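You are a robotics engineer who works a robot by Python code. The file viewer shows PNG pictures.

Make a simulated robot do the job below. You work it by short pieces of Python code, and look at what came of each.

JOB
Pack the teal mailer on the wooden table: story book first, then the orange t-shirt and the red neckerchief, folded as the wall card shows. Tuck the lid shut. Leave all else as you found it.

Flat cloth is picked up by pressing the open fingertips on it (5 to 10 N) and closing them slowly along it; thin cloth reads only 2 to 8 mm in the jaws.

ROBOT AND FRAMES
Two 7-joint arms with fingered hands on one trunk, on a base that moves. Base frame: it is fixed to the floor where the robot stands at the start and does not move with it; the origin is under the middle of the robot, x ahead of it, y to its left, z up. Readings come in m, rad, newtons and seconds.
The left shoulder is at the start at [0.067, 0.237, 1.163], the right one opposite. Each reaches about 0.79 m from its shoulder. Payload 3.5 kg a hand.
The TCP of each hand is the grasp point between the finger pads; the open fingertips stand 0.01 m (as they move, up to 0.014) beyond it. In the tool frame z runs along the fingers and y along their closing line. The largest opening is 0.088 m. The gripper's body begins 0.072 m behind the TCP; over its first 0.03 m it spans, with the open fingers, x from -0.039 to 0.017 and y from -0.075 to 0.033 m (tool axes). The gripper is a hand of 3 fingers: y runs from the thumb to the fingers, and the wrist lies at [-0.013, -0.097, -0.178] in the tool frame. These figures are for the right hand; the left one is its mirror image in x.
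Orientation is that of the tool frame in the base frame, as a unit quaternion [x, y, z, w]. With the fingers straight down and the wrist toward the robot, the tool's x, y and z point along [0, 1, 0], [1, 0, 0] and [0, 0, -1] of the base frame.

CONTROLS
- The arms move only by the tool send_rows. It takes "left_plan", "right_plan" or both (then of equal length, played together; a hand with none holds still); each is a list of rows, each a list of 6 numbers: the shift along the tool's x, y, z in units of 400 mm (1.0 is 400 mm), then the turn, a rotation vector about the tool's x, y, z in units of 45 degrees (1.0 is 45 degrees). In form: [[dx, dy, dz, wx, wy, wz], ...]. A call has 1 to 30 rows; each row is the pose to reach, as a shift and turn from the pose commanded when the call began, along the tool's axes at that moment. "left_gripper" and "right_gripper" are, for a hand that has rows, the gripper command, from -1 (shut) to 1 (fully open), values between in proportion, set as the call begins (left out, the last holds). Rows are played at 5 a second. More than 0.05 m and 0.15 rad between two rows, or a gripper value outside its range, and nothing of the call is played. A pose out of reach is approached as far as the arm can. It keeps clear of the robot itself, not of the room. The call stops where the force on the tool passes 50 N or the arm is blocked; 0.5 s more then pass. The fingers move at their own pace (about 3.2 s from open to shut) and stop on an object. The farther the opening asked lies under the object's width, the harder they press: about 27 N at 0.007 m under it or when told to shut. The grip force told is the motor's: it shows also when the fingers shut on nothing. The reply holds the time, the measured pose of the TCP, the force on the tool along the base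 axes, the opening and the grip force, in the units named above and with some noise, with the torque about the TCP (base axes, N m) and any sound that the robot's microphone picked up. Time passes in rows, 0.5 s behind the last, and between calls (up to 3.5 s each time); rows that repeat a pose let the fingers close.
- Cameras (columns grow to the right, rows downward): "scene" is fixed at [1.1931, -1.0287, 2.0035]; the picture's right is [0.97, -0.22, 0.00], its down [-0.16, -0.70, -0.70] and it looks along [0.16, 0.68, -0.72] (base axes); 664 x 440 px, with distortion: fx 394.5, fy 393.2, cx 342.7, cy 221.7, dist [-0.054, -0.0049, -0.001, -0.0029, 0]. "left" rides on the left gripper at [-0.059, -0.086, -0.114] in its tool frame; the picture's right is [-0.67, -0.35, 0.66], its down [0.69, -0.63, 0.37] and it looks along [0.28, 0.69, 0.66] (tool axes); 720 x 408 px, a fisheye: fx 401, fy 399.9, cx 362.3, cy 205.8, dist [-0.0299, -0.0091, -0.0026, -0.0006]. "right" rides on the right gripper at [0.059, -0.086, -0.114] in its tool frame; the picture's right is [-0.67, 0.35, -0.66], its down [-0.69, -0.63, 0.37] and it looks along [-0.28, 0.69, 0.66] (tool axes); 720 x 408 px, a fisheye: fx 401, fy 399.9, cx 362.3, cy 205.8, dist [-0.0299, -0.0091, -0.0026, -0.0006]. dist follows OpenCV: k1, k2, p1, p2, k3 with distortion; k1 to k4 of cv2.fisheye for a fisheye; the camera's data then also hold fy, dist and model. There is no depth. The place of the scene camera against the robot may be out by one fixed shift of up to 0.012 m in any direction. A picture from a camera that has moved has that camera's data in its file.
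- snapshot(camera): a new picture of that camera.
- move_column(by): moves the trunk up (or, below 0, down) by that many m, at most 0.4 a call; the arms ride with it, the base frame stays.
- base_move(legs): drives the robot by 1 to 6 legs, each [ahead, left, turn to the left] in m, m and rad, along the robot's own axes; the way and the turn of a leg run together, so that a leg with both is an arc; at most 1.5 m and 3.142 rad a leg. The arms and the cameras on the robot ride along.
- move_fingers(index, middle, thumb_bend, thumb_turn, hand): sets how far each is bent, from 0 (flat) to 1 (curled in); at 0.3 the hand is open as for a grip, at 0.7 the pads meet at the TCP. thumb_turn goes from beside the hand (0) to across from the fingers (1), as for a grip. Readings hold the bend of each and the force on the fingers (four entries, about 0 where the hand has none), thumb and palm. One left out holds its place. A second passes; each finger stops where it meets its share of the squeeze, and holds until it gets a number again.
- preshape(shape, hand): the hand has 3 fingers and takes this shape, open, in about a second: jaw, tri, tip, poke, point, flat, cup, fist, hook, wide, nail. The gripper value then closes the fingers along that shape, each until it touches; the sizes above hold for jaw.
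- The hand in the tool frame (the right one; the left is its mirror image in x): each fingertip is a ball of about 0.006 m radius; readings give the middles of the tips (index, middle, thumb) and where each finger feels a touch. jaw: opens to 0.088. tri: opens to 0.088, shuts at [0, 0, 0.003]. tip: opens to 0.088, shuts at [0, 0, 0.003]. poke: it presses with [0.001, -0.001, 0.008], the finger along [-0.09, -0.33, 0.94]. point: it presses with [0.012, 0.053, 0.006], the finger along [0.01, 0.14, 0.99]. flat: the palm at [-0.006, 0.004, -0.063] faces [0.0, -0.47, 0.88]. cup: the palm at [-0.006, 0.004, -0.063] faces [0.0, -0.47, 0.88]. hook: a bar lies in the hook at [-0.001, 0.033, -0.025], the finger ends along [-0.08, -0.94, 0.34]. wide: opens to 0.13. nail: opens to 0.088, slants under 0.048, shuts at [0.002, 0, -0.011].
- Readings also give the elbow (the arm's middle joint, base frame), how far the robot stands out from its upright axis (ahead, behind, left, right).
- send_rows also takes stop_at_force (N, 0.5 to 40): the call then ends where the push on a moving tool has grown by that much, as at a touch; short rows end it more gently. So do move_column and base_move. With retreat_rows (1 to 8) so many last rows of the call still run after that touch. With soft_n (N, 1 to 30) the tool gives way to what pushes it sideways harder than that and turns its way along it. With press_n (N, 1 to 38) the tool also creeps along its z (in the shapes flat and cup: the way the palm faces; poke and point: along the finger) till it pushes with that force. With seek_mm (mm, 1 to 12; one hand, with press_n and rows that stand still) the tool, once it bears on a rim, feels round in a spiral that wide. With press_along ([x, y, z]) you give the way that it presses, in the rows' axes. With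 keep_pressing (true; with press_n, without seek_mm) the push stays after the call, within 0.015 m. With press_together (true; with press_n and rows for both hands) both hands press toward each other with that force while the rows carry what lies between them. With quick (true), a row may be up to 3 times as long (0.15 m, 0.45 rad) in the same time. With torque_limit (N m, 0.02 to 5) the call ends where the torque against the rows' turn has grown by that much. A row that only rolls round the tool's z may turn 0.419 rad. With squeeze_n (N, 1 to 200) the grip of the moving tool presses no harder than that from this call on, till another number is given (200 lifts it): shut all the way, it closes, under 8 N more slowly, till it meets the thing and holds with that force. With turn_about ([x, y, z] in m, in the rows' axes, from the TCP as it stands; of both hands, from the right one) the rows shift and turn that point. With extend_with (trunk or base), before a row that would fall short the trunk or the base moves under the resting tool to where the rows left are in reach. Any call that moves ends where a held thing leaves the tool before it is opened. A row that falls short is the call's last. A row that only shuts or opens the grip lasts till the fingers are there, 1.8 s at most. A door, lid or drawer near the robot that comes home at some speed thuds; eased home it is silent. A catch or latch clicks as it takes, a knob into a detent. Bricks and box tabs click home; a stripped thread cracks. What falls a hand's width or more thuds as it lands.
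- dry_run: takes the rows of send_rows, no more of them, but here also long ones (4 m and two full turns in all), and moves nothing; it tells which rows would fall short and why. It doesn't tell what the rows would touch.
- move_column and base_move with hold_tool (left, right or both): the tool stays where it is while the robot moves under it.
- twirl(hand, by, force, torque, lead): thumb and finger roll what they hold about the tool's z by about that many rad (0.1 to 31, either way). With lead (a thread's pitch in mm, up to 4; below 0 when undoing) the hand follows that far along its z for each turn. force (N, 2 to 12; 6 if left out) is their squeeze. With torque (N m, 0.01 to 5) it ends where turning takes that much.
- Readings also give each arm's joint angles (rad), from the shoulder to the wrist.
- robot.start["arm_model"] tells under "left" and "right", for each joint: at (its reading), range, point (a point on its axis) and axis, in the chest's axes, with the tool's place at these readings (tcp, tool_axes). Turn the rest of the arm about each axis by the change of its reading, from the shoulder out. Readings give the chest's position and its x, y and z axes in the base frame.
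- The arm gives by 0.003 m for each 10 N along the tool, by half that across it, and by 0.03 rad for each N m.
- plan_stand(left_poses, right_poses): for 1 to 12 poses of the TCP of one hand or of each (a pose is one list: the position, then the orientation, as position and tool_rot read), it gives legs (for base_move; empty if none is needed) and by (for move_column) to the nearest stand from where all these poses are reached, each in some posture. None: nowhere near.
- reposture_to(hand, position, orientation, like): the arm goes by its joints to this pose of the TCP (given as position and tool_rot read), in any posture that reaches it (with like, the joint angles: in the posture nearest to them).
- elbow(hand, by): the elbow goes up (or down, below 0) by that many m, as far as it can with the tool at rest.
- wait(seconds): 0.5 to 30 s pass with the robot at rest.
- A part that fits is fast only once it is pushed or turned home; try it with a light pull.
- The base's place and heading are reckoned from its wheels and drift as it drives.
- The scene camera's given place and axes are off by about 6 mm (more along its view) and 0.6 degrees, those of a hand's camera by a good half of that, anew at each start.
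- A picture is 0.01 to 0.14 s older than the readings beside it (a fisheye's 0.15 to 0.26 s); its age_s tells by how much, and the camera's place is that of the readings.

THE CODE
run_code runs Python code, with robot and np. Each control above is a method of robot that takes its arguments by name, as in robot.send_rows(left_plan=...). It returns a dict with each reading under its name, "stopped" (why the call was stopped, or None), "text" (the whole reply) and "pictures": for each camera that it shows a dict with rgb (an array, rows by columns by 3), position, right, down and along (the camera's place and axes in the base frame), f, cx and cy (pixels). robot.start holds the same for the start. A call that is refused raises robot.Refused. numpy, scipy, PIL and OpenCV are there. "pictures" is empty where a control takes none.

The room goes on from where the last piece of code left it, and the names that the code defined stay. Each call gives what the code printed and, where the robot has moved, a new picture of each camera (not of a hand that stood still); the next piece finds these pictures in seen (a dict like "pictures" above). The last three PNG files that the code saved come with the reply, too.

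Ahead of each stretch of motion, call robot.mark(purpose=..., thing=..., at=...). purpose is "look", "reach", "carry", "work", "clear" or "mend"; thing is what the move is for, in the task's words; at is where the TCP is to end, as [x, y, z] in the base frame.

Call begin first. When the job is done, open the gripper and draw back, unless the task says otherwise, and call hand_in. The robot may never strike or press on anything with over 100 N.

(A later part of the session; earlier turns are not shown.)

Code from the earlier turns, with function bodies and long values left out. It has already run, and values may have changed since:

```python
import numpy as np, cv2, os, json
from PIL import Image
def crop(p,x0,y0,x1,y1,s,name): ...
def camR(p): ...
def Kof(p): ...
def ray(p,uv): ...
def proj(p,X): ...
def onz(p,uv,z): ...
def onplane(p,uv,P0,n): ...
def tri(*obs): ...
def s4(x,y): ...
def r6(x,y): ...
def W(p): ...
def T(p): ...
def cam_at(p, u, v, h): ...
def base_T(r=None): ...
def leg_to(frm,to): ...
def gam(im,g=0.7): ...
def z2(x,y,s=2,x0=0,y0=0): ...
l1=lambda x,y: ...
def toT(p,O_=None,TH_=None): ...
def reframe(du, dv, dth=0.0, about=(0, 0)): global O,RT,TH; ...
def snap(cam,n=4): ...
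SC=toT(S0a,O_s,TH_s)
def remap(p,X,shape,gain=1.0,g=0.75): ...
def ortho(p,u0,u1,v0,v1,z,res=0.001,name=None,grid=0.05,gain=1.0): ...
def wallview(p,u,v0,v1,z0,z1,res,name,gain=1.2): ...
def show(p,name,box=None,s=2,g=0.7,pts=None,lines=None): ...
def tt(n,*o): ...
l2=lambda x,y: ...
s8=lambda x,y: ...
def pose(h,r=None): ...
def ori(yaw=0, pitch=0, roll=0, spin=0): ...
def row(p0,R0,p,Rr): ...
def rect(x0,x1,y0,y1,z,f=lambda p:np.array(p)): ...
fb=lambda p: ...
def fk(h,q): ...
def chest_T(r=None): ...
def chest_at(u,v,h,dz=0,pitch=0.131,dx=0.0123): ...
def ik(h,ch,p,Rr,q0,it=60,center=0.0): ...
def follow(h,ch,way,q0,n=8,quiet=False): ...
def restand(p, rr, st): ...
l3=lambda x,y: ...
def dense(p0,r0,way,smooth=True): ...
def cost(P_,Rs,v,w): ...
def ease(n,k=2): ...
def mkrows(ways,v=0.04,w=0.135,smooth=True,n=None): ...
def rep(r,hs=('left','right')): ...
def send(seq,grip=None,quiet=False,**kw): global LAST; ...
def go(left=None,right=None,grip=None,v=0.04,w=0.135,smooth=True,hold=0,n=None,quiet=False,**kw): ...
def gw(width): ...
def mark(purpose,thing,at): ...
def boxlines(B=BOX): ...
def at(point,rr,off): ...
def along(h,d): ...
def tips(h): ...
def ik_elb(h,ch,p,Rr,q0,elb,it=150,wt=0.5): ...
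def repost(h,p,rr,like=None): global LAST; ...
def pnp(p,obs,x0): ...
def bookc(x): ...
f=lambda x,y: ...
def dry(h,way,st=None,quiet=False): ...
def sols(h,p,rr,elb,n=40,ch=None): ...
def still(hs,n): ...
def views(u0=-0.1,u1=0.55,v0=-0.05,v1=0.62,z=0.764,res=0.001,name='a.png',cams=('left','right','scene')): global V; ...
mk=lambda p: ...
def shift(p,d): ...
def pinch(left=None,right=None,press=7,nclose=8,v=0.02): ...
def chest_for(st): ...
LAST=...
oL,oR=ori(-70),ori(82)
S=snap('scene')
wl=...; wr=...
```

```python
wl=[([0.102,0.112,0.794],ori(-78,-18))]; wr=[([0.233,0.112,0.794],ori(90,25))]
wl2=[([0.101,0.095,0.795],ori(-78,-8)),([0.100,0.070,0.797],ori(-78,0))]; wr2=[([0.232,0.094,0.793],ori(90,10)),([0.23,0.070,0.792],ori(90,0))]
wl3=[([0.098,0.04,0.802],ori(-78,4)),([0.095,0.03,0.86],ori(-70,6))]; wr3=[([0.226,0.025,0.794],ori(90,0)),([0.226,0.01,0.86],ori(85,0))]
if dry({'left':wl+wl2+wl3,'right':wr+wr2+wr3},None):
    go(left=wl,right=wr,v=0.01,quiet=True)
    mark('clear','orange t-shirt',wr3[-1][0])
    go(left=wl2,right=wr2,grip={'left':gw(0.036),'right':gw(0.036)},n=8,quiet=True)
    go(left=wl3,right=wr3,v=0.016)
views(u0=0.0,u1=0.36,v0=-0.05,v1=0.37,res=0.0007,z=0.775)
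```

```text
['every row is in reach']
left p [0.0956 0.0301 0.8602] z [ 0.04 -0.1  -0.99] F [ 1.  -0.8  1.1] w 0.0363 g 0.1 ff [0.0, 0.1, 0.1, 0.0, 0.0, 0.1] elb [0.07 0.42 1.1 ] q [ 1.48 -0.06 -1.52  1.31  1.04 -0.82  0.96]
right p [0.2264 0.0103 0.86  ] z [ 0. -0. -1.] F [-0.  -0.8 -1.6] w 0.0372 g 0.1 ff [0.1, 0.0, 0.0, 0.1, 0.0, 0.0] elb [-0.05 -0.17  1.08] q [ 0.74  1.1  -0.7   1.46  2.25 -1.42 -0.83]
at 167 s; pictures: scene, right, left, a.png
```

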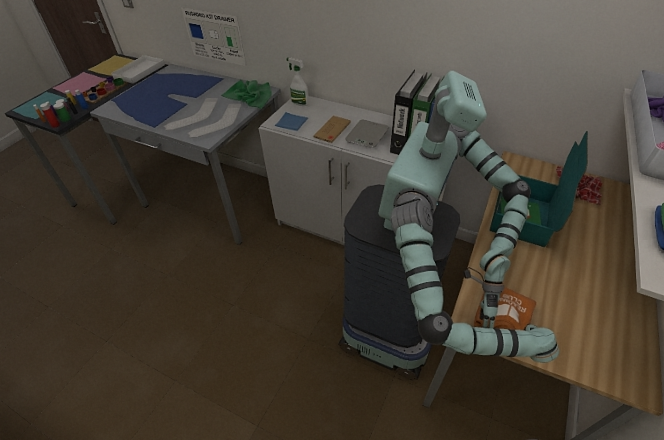

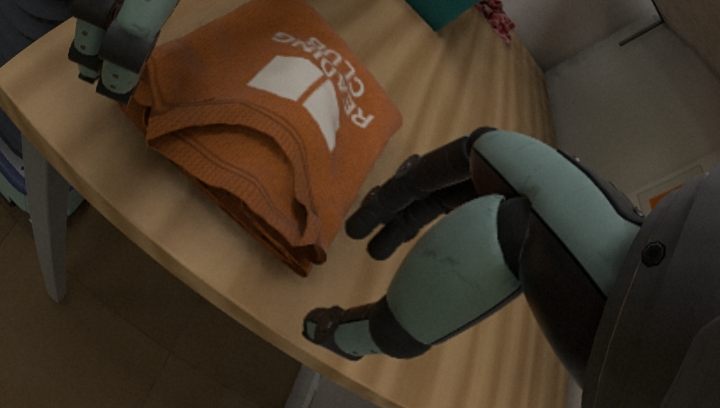

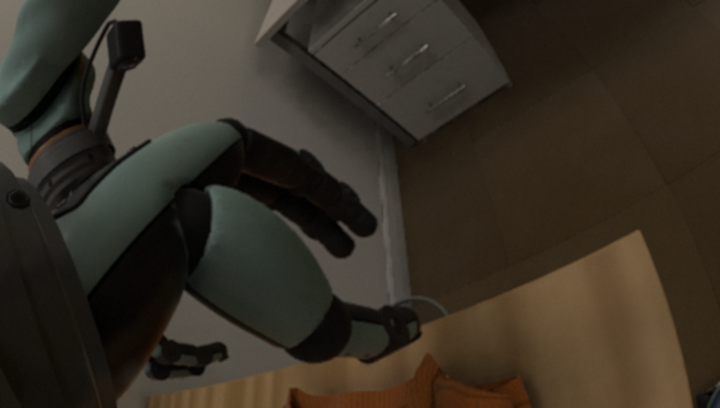

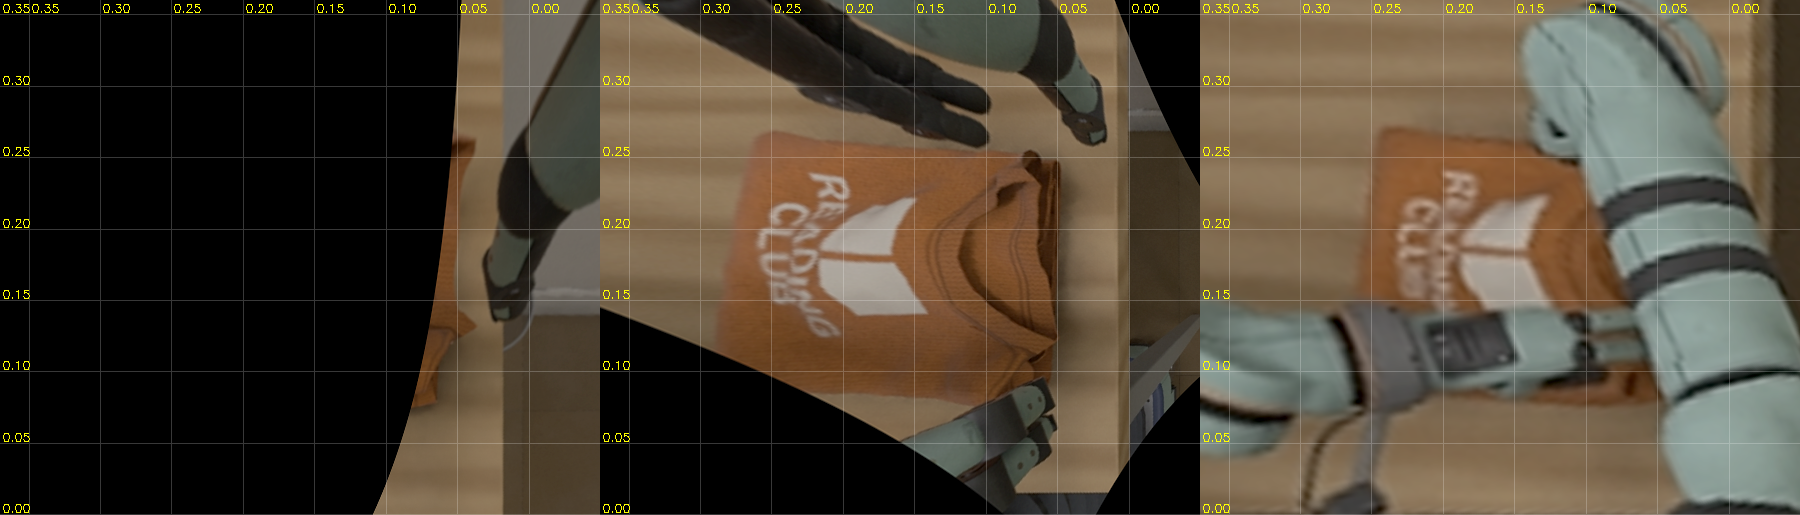

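```python
oF=ori(-92,5)
mark('reach','orange t-shirt',[0.177,0.25,0.775])
wl=[([0.13,0.14,0.875],ori(-80,5)),([0.176,0.262,0.845],oF)]
if dry('left',wl+[([0.176,0.25,0.775],oF),([0.165,0.25,1.0],ori(-90,10)),([0.152,0.55,1.04],ori(-90,20)),([0.152,0.70,0.95],ori(-90,15)),([0.152,0.775,0.805],ori(-90,0))]): go(left=wl)
views(u0=0.03,u1=0.33,v0=0.0,v1=0.36,res=0.0006,z=0.775)
```

```text
['every row is in reach']
left p [0.176  0.2613 0.845 ] z [-0.01 -0.08 -1.  ] F [-2.2 -0.6  2.2] w 0.0363 g 0.0 ff [0.0, 0.0, 0.0, 0.0, 0.1, 0.0] elb [0.09 0.62 1.12] q [ 1.35  0.6  -1.51  1.57  1.92 -0.67 -0.42]
at 170 s; pictures: scene, left, a.png
```

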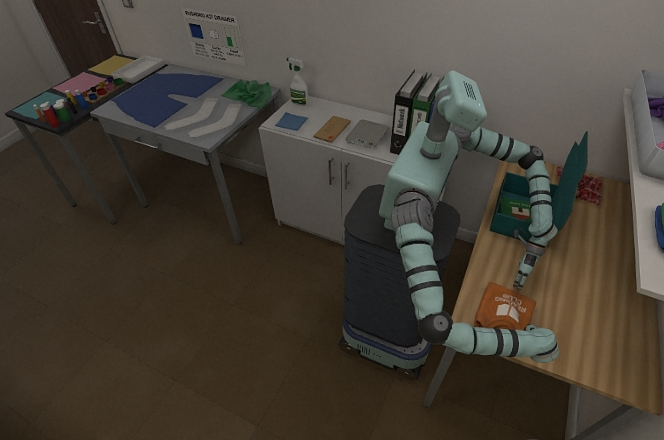

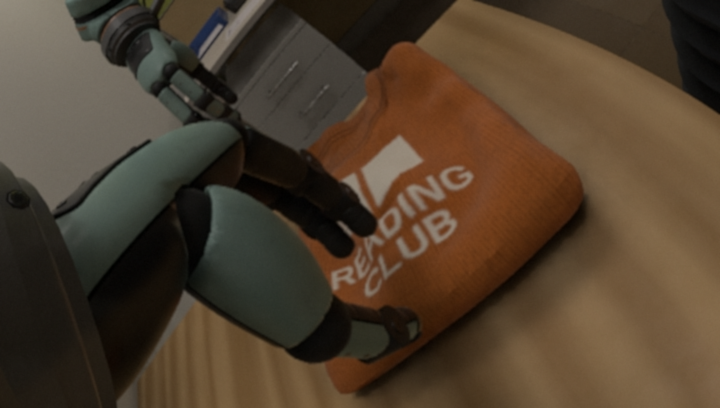

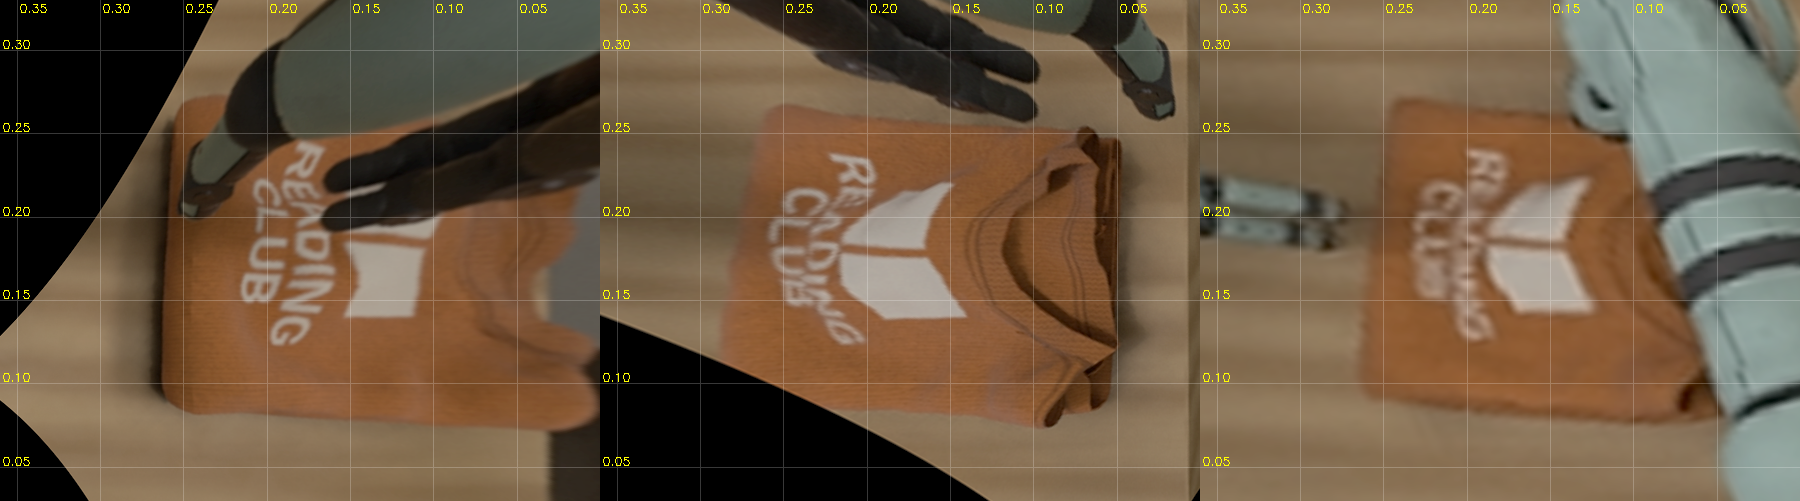

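```python
oF=ori(-93,5)
pinch(left=[([0.177,0.248,0.81],oF),([0.177,0.2465,0.778],oF)],press=9)
print(LAST['left_fingertips'])
L20=snap('left')
mark('carry','orange t-shirt',[0.152,0.775,0.805])
go(left=[([0.177,0.243,0.80],oF),([0.175,0.225,0.86],ori(-93,10))],v=0.018)
a=gam(L20['rgb']); Image.fromarray(a).save('a.png')
```

```text
left p [0.1767 0.2446 0.7735] z [-0.01 -0.09 -1.  ] F [-1.9 -2.4 10.2] w 0.0 g 27.0 ff [0.0, 0.1, 0.0, 0.1, 0.0, 0.1] elb [0.07 0.59 1.06] q [ 1.21  0.45 -1.5   1.35  1.93 -0.64 -0.62]
[[-0.0061, 0.007, 0.0051], [0.0102, 0.009, 0.0022], [0.0001, -0.0028, 0.0043]]
left p [0.1748 0.2261 0.8563] z [-0.   -0.16 -0.99] F [-1.3 -1.   1.9] w 0.0 g 26.9 ff [0.0, 0.0, 0.0, 0.1, 0.0, 0.0] elb [0.09 0.61 1.1 ] q [ 1.32  0.54 -1.45  1.53  1.93 -0.65 -0.46]
at 180 s; pictures: scene, left, a.png
```

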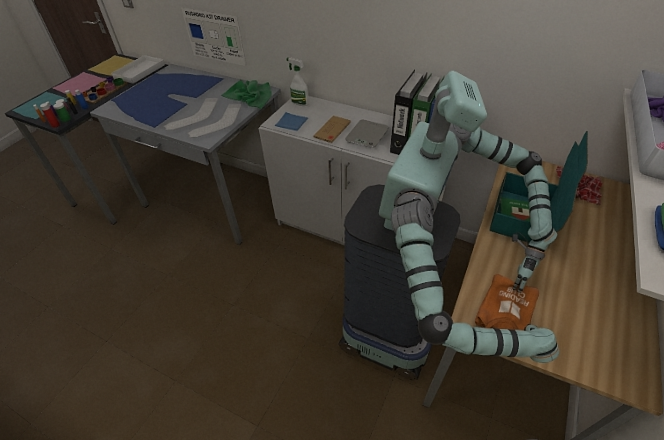

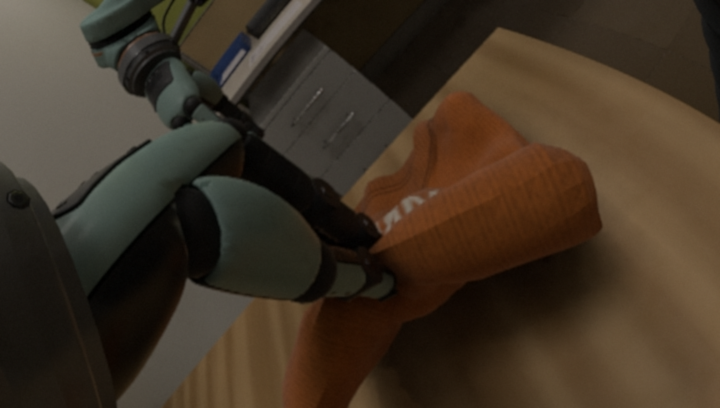

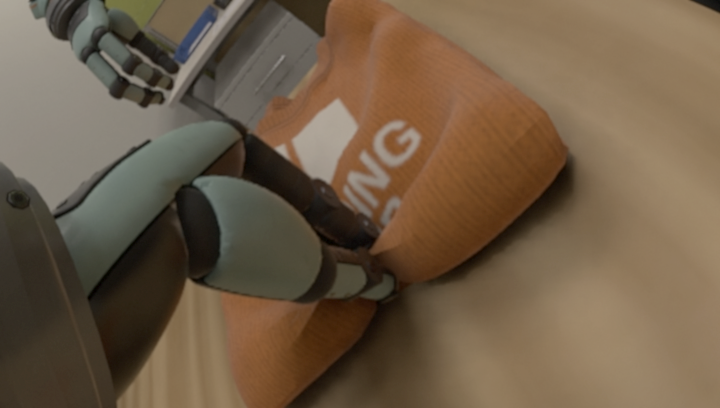

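```python
wl=[([0.17,0.225,0.93],ori(-92,14)),([0.16,0.28,1.0],ori(-91,20)),([0.155,0.36,1.03],ori(-90,24))]
if dry('left',wl): go(left=wl,v=0.022)
R21=snap('right'); S21=snap('scene'); L21=snap('left')
show(R21,'a.png',(150,0,560,250),3); show(S21,'b.png',(460,180,600,350),6)
```

```text
['every row is in reach']
left p [0.1558 0.3618 1.0293] z [-0.   -0.41 -0.91] F [-0.5 -0.9 -0.2] w 0.0 g 26.6 ff [0.0, 0.0, 0.0, 0.0, 0.0, 0.0] elb [0.01 0.77 1.16] q [ 1.19  1.15 -1.06  2.01  2.39 -0.77 -0.64]
at 187 s; pictures: scene, left, a.png, b.png
```

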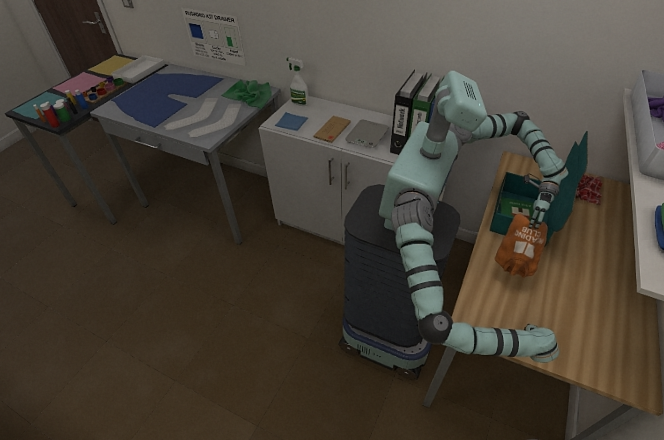

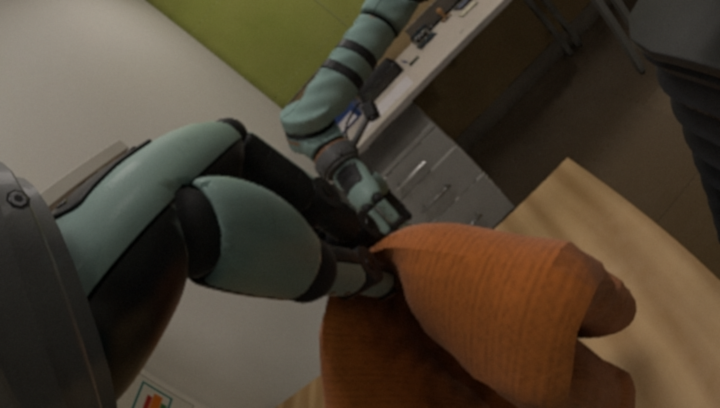

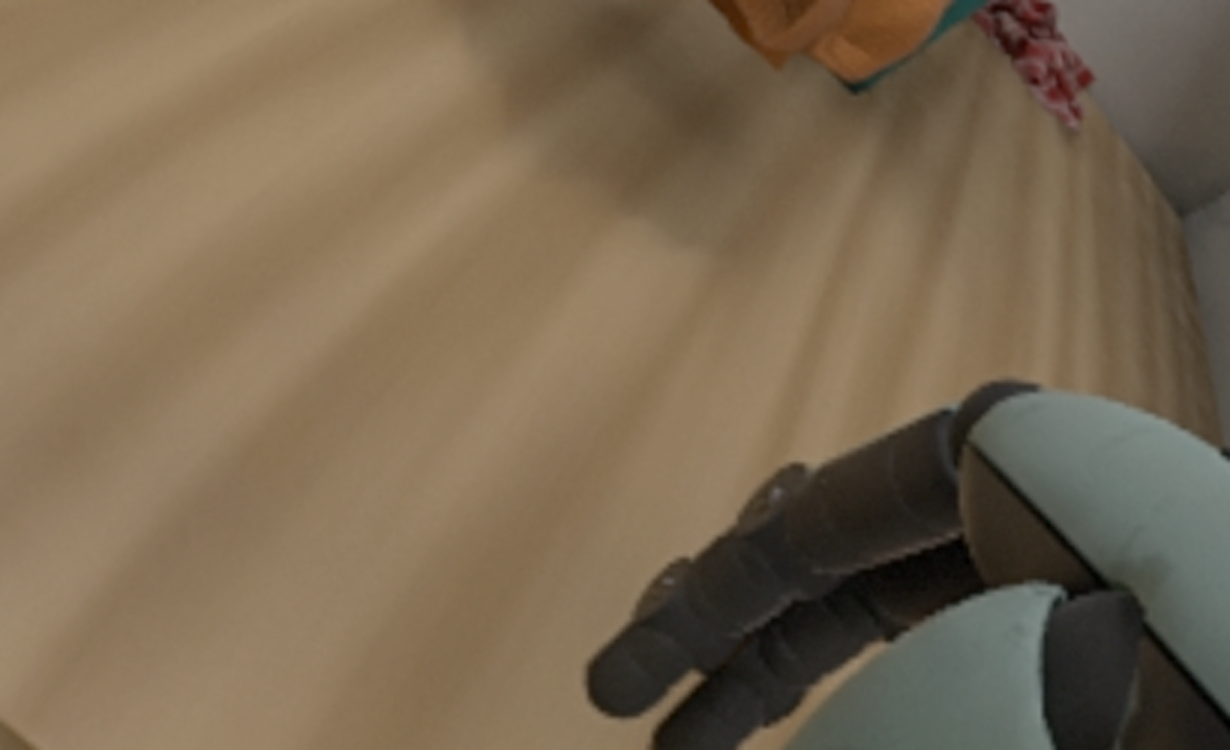

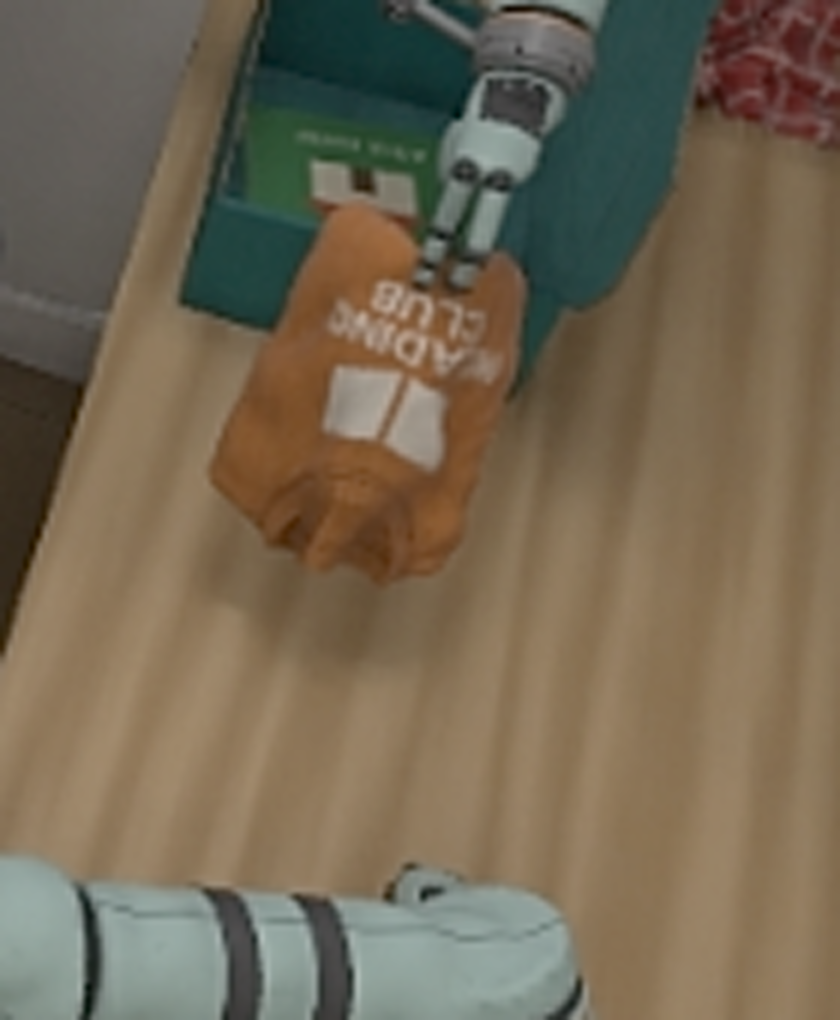

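```python
print('L corner/edge',onz(L20,[(560,10),(640,48),(700,80)],0.76),onz(L21,[(568,158),(715,282),(497,228)],0.76),onz(V['left'],[(470,2),(600,50),(715,110)],0.76))
print('R box corner',onz(R21,[z2(858,94,3,150,0)],0.76))
a=ortho(SC,0.0,0.35,0.5,0.8,0.76,0.0007); b=ortho(V['scene'],0.0,0.35,0.5,0.8,0.76,0.0007); c=ortho(S21,0.0,0.35,0.5,0.8,0.76,0.0007)
Image.fromarray(np.hstack([a,b,c])).save('a.png')
show(L21,'b.png',None,1.5,lines=[([0,0.01,0.76],[0,0.6,0.76]),([0,0.01,0.76],[0.7,0.01,0.76])])
```

```text
L corner/edge [[0.0318 0.2018 0.76  ]
 [0.0359 0.2542 0.76  ]
 [0.0365 0.2852 0.76  ]] [[-0.0017  0.0107  0.76  ]
 [ 0.0025  0.321   0.76  ]
 [ 0.1448  0.0112  0.76  ]] [[-0.0001  0.0259  0.76  ]
 [-0.0008  0.1903  0.76  ]
 [-0.0037  0.2839  0.76  ]]
R box corner [[0.269  0.5567 0.76  ]]
at 187 s; pictures: a.png, b.png
```

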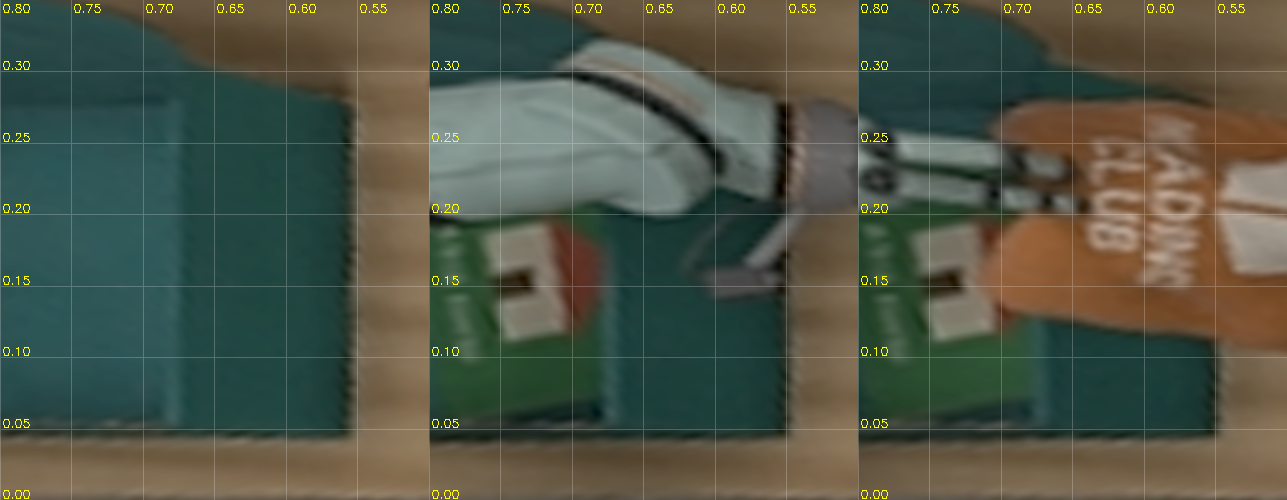

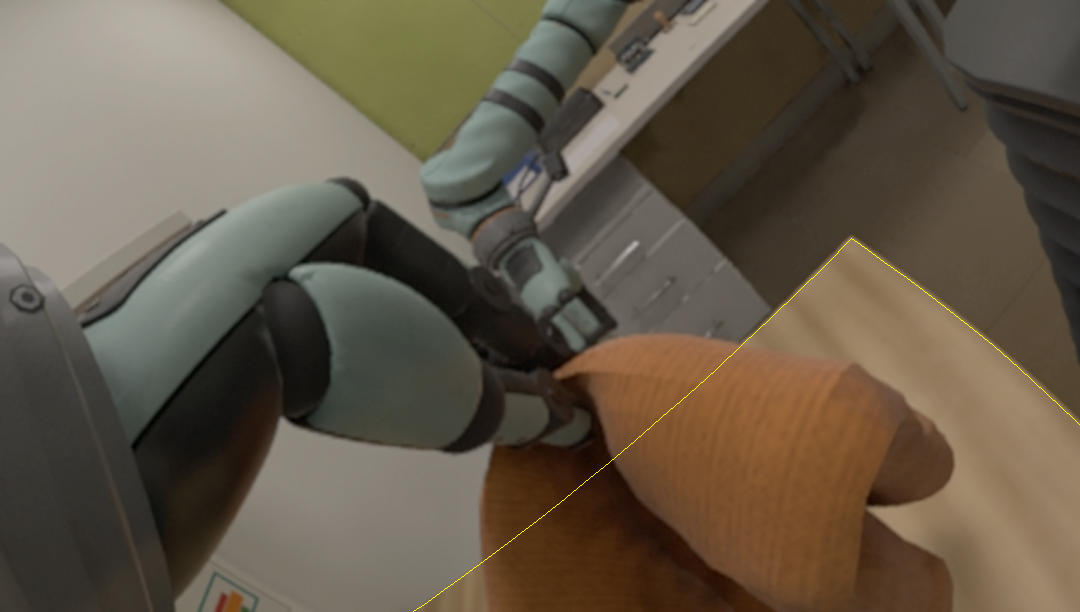

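```python
wl=[([0.155,0.50,1.03],ori(-90,24)),([0.155,0.62,1.0],ori(-90,22)),([0.155,0.70,0.962],ori(-90,20)),([0.155,0.765,0.922],ori(-90,15)),([0.155,0.792,0.893],ori(-90,8))]
if dry('left',wl+[([0.155,0.785,0.815],ori(-90,-5))]): go(left=wl,v=0.02)
S21=snap('scene'); show(S21,'b.png',(470,130,610,280),6)
```

```text
['every row is in reach']
left p [0.1554 0.7929 0.8933] z [ 0.   -0.14 -0.99] F [-1.7  0.1  1.9] w 0.0 g 27.6 ff [0.0, 0.1, 0.0, 0.0, 0.0, 0.0] elb [-0.1   0.81  1.07] q [ 0.46  1.16 -0.16  1.06  2.68 -2.17 -1.02]
at 192 s; pictures: scene, left, b.png
```

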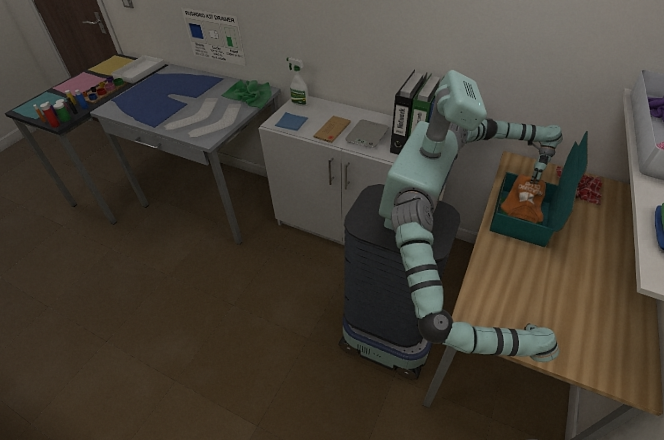

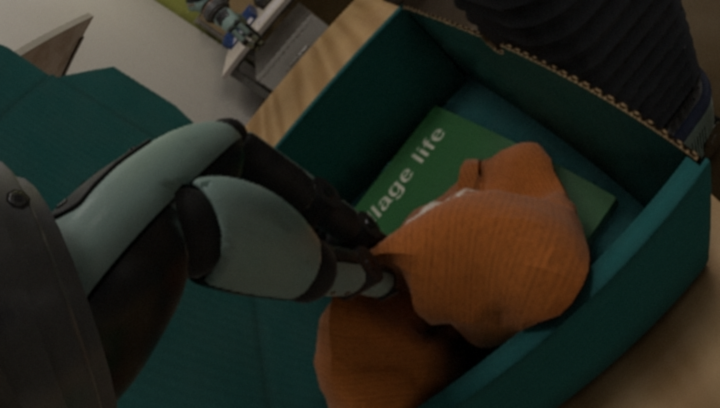

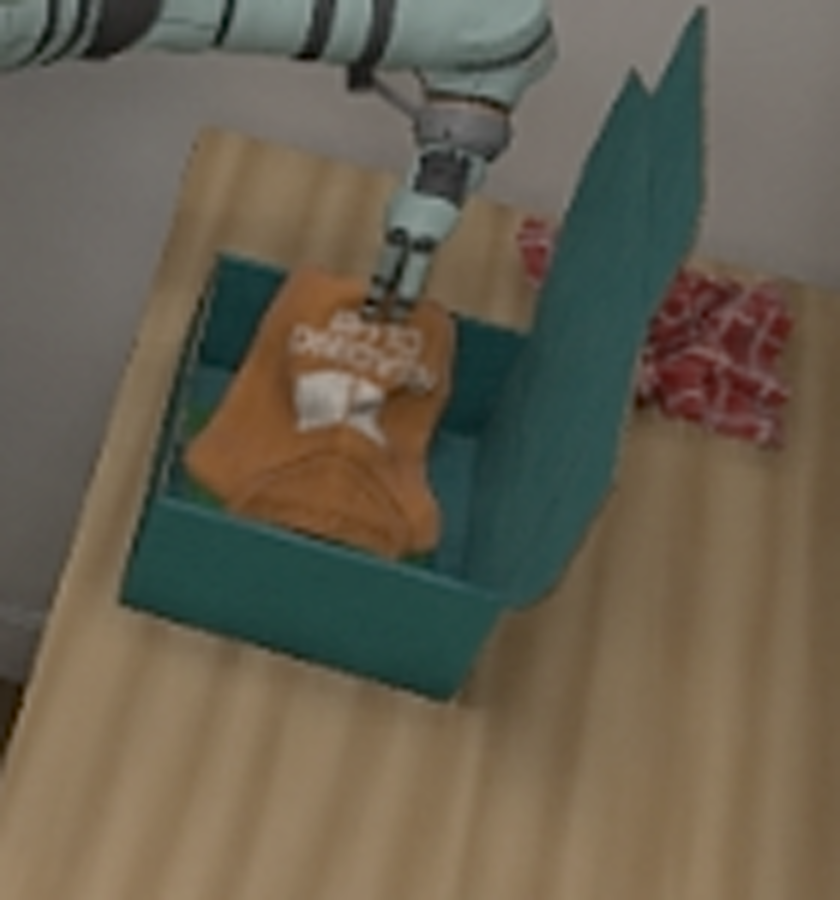

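```python
L22=snap('left'); print(onz(L22,[(466,162),(540,145)],0.785))
mark('mend','orange t-shirt',[0.157,0.60,1.005])
wl=[([0.156,0.765,0.95],ori(-90,12)),([0.157,0.71,1.005],ori(-90,16)),([0.157,0.65,1.015],ori(-90,18)),([0.157,0.605,1.008],ori(-90,18))]
if dry('left',wl): go(left=wl,v=0.02)
S21=snap('scene'); show(S21,'b.png',(470,130,610,280),6)
```

```text
[[0.106  0.6624 0.785 ]
 [0.0588 0.7048 0.785 ]]
['every row is in reach']
left p [0.1573 0.604  1.0077] z [ 0.   -0.31 -0.95] F [-0.2  0.5  0.9] w 0.0 g 27.1 ff [0.0, 0.1, 0.0, 0.0, 0.0, 0.1] elb [-0.09  0.79  1.03] q [ 0.46  0.97  0.08  1.72  2.64 -2.05 -0.37]
at 196 s; pictures: scene, left, b.png
```

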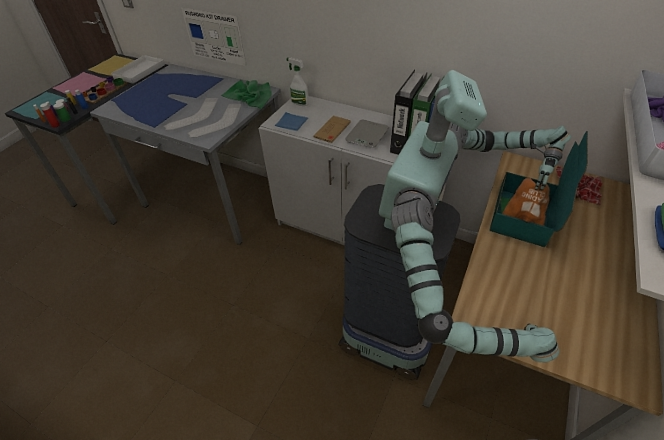

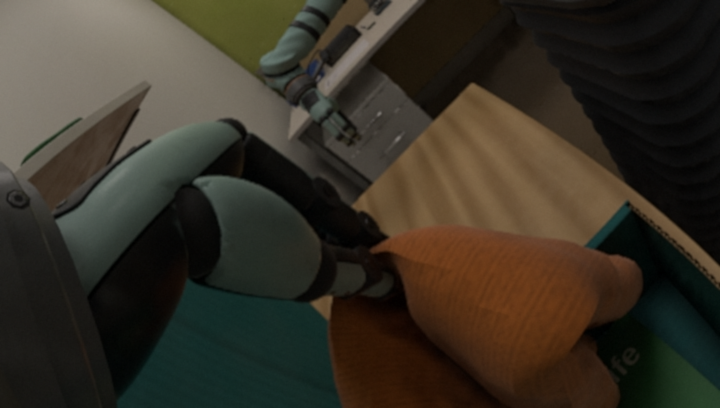

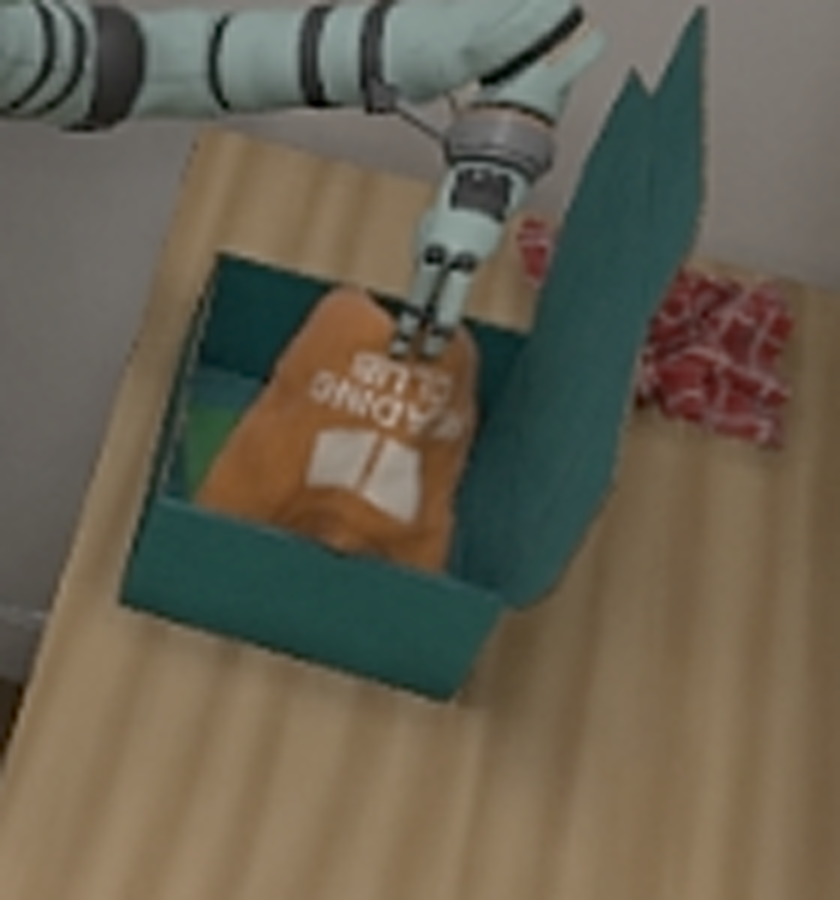

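```python
mark('carry','orange t-shirt',[0.157,0.792,0.812])
wl=[([0.158,0.597,0.99],ori(-90,18)),([0.158,0.603,0.972],ori(-90,20)),([0.158,0.636,0.955],ori(-90,24)),([0.158,0.70,0.916],ori(-90,24)),([0.158,0.755,0.866],ori(-90,14)),([0.158,0.783,0.832],ori(-90,4)),([0.158,0.791,0.814],ori(-90,-2))]
if dry('left',wl): go(left=wl,v=0.014)
S21=snap('scene'); show(S21,'b.png',(470,130,610,280),6)
```

```text
['every row is in reach']
left p [0.1575 0.7902 0.8142] z [-0.    0.04 -1.  ] F [-0.4 -0.1  2. ] w 0.0 g 27.0 ff [0.0, 0.1, 0.1, 0.1, 0.1, 0.0] elb [-0.09  0.77  1.  ] q [ 0.43  0.85  0.15  1.07  2.16 -2.28 -0.99]
at 205 s; pictures: scene, left, b.png
```

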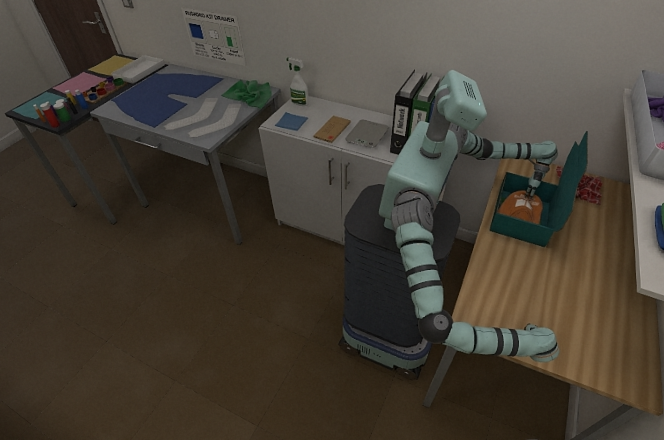

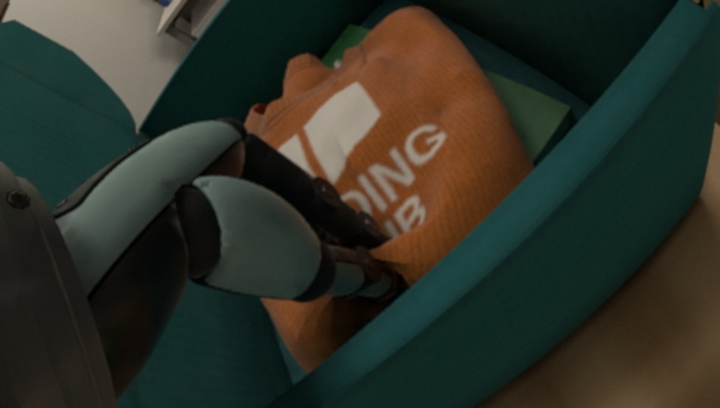

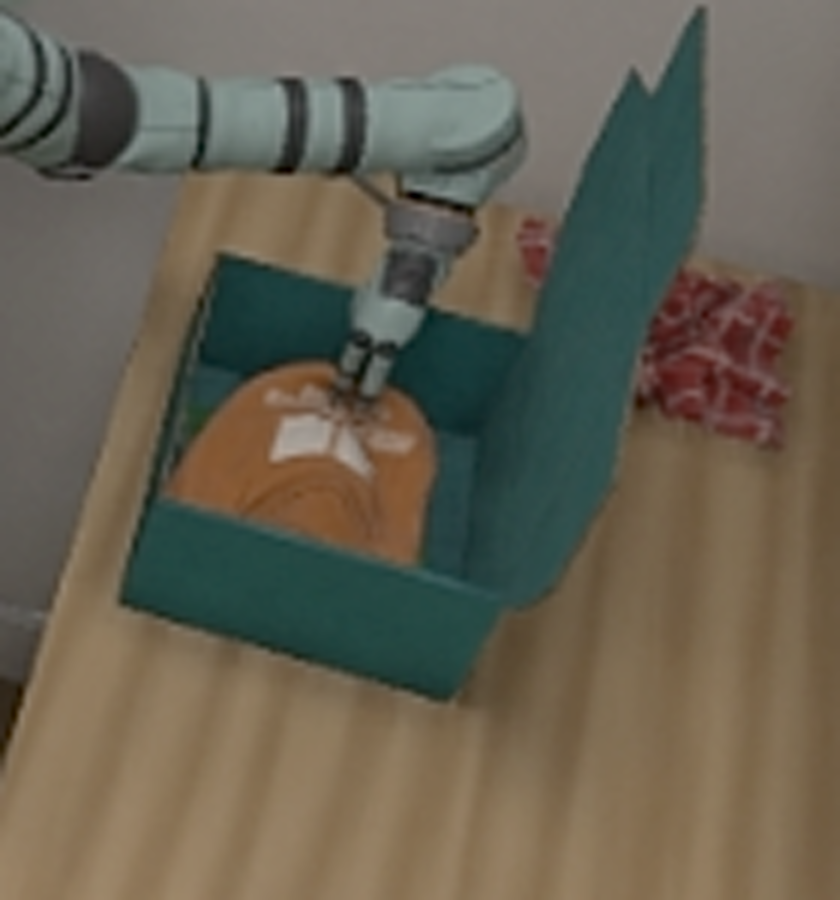

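```python
L22=snap('left'); S22=snap('scene',8)
show(L22,'a.png',(220,0,620,400),3); show(S22,'b.png',(490,170,560,240),14)
s6=lambda x,y:(S22,z2(x,y,6,470,130))
tt('logo near top',(L22,(358,82)),s6(270,458)); tt('logo near bottom',(L22,(381,114)),s6(283,422)); tt('G',(L22,(436,136)),s6(270,395))
tt('box corner',(L22,(699,2)),s6(218,254))
```

```text
logo near top [0.1157 0.6909 0.8126] [[-2.7, 2.3], [-0.5, -0.1]]
logo near bottom [0.1178 0.7301 0.817 ] [[-4.4, 3.7], [-0.6, -0.1]]
G [0.1059 0.7616 0.8139] [[-3.0, 2.5], [-0.4, -0.1]]
box corner [0.0402 0.8408 0.8698] [[0.3, -0.3], [0.0, 0.0]]
at 206 s; pictures: a.png, b.png
```

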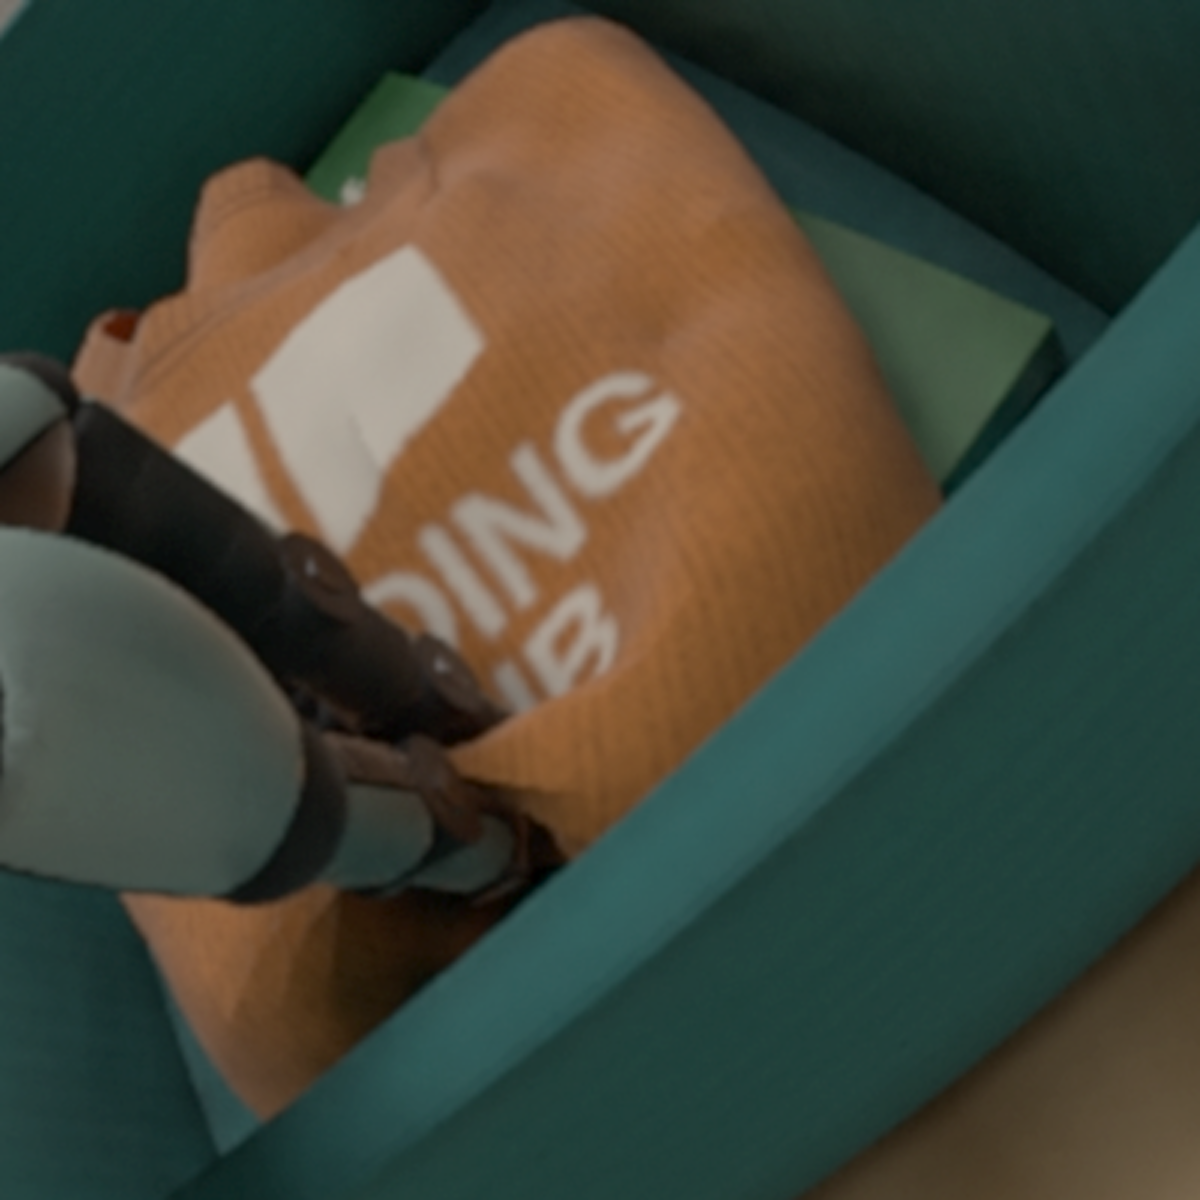

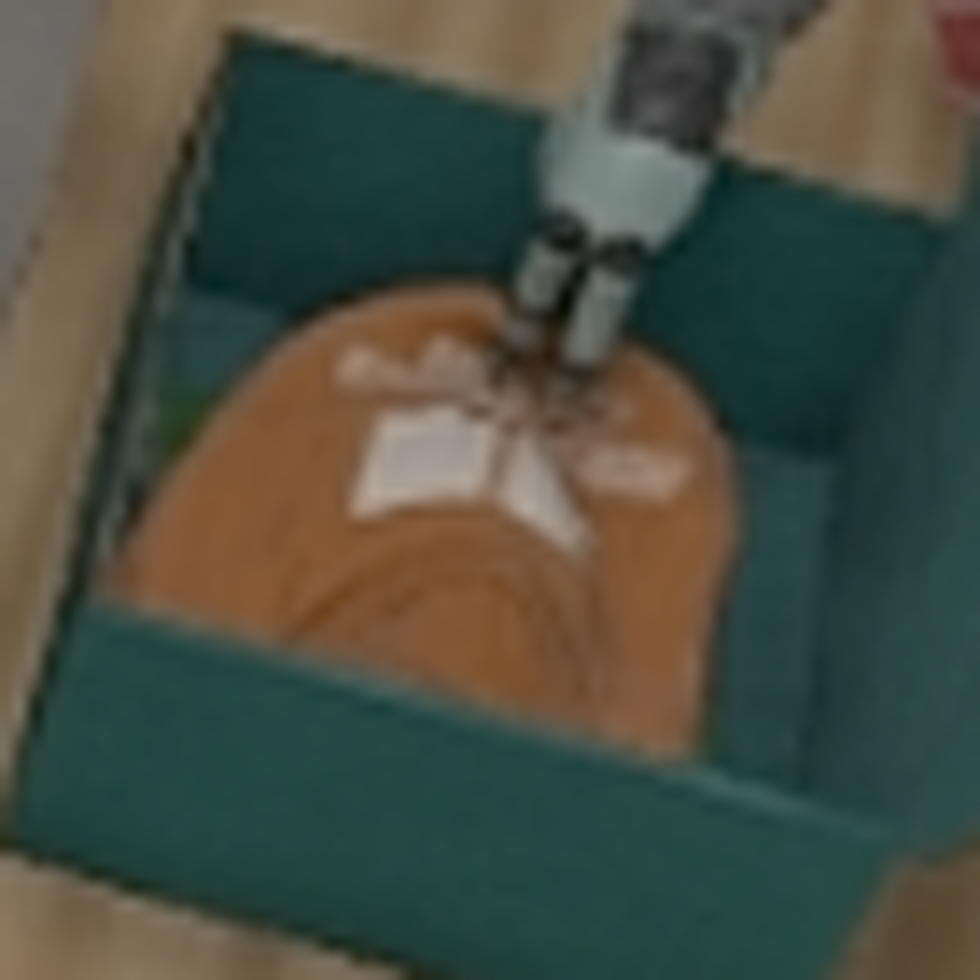

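```python
mark('clear','orange t-shirt',[0.155,0.80,0.95])
p,rr=pose('left')
go(left=[([0.158,0.793,0.812],ori(-90,-3))],grip={'left':gw(0.036)},n=7,quiet=True)
wl=[([0.158,0.795,0.87],ori(-90,-5)),([0.16,0.775,0.96],ori(-70,-12))]
if dry('left',wl): go(left=wl,v=0.025)
L23=snap('left'); S23=snap('scene',8)
ortho(L23,0.0,0.32,0.5,0.9,0.795,0.0005,'a.png'); show(S23,'b.png',(490,170,560,240),14)
```

```text
['every row is in reach']
left p [0.1598 0.7748 0.9595] z [-0.07  0.2  -0.98] F [ 0.7  1.9 -2.2] w 0.0363 g 0.0 ff [0.0, 0.0, 0.0, 0.1, 0.0, 0.0] elb [-0.13  0.82  1.07] q [ 0.36  1.15  0.13  1.56  2.29 -2.15 -0.34]
at 210 s; pictures: scene, left, a.png, b.png
```

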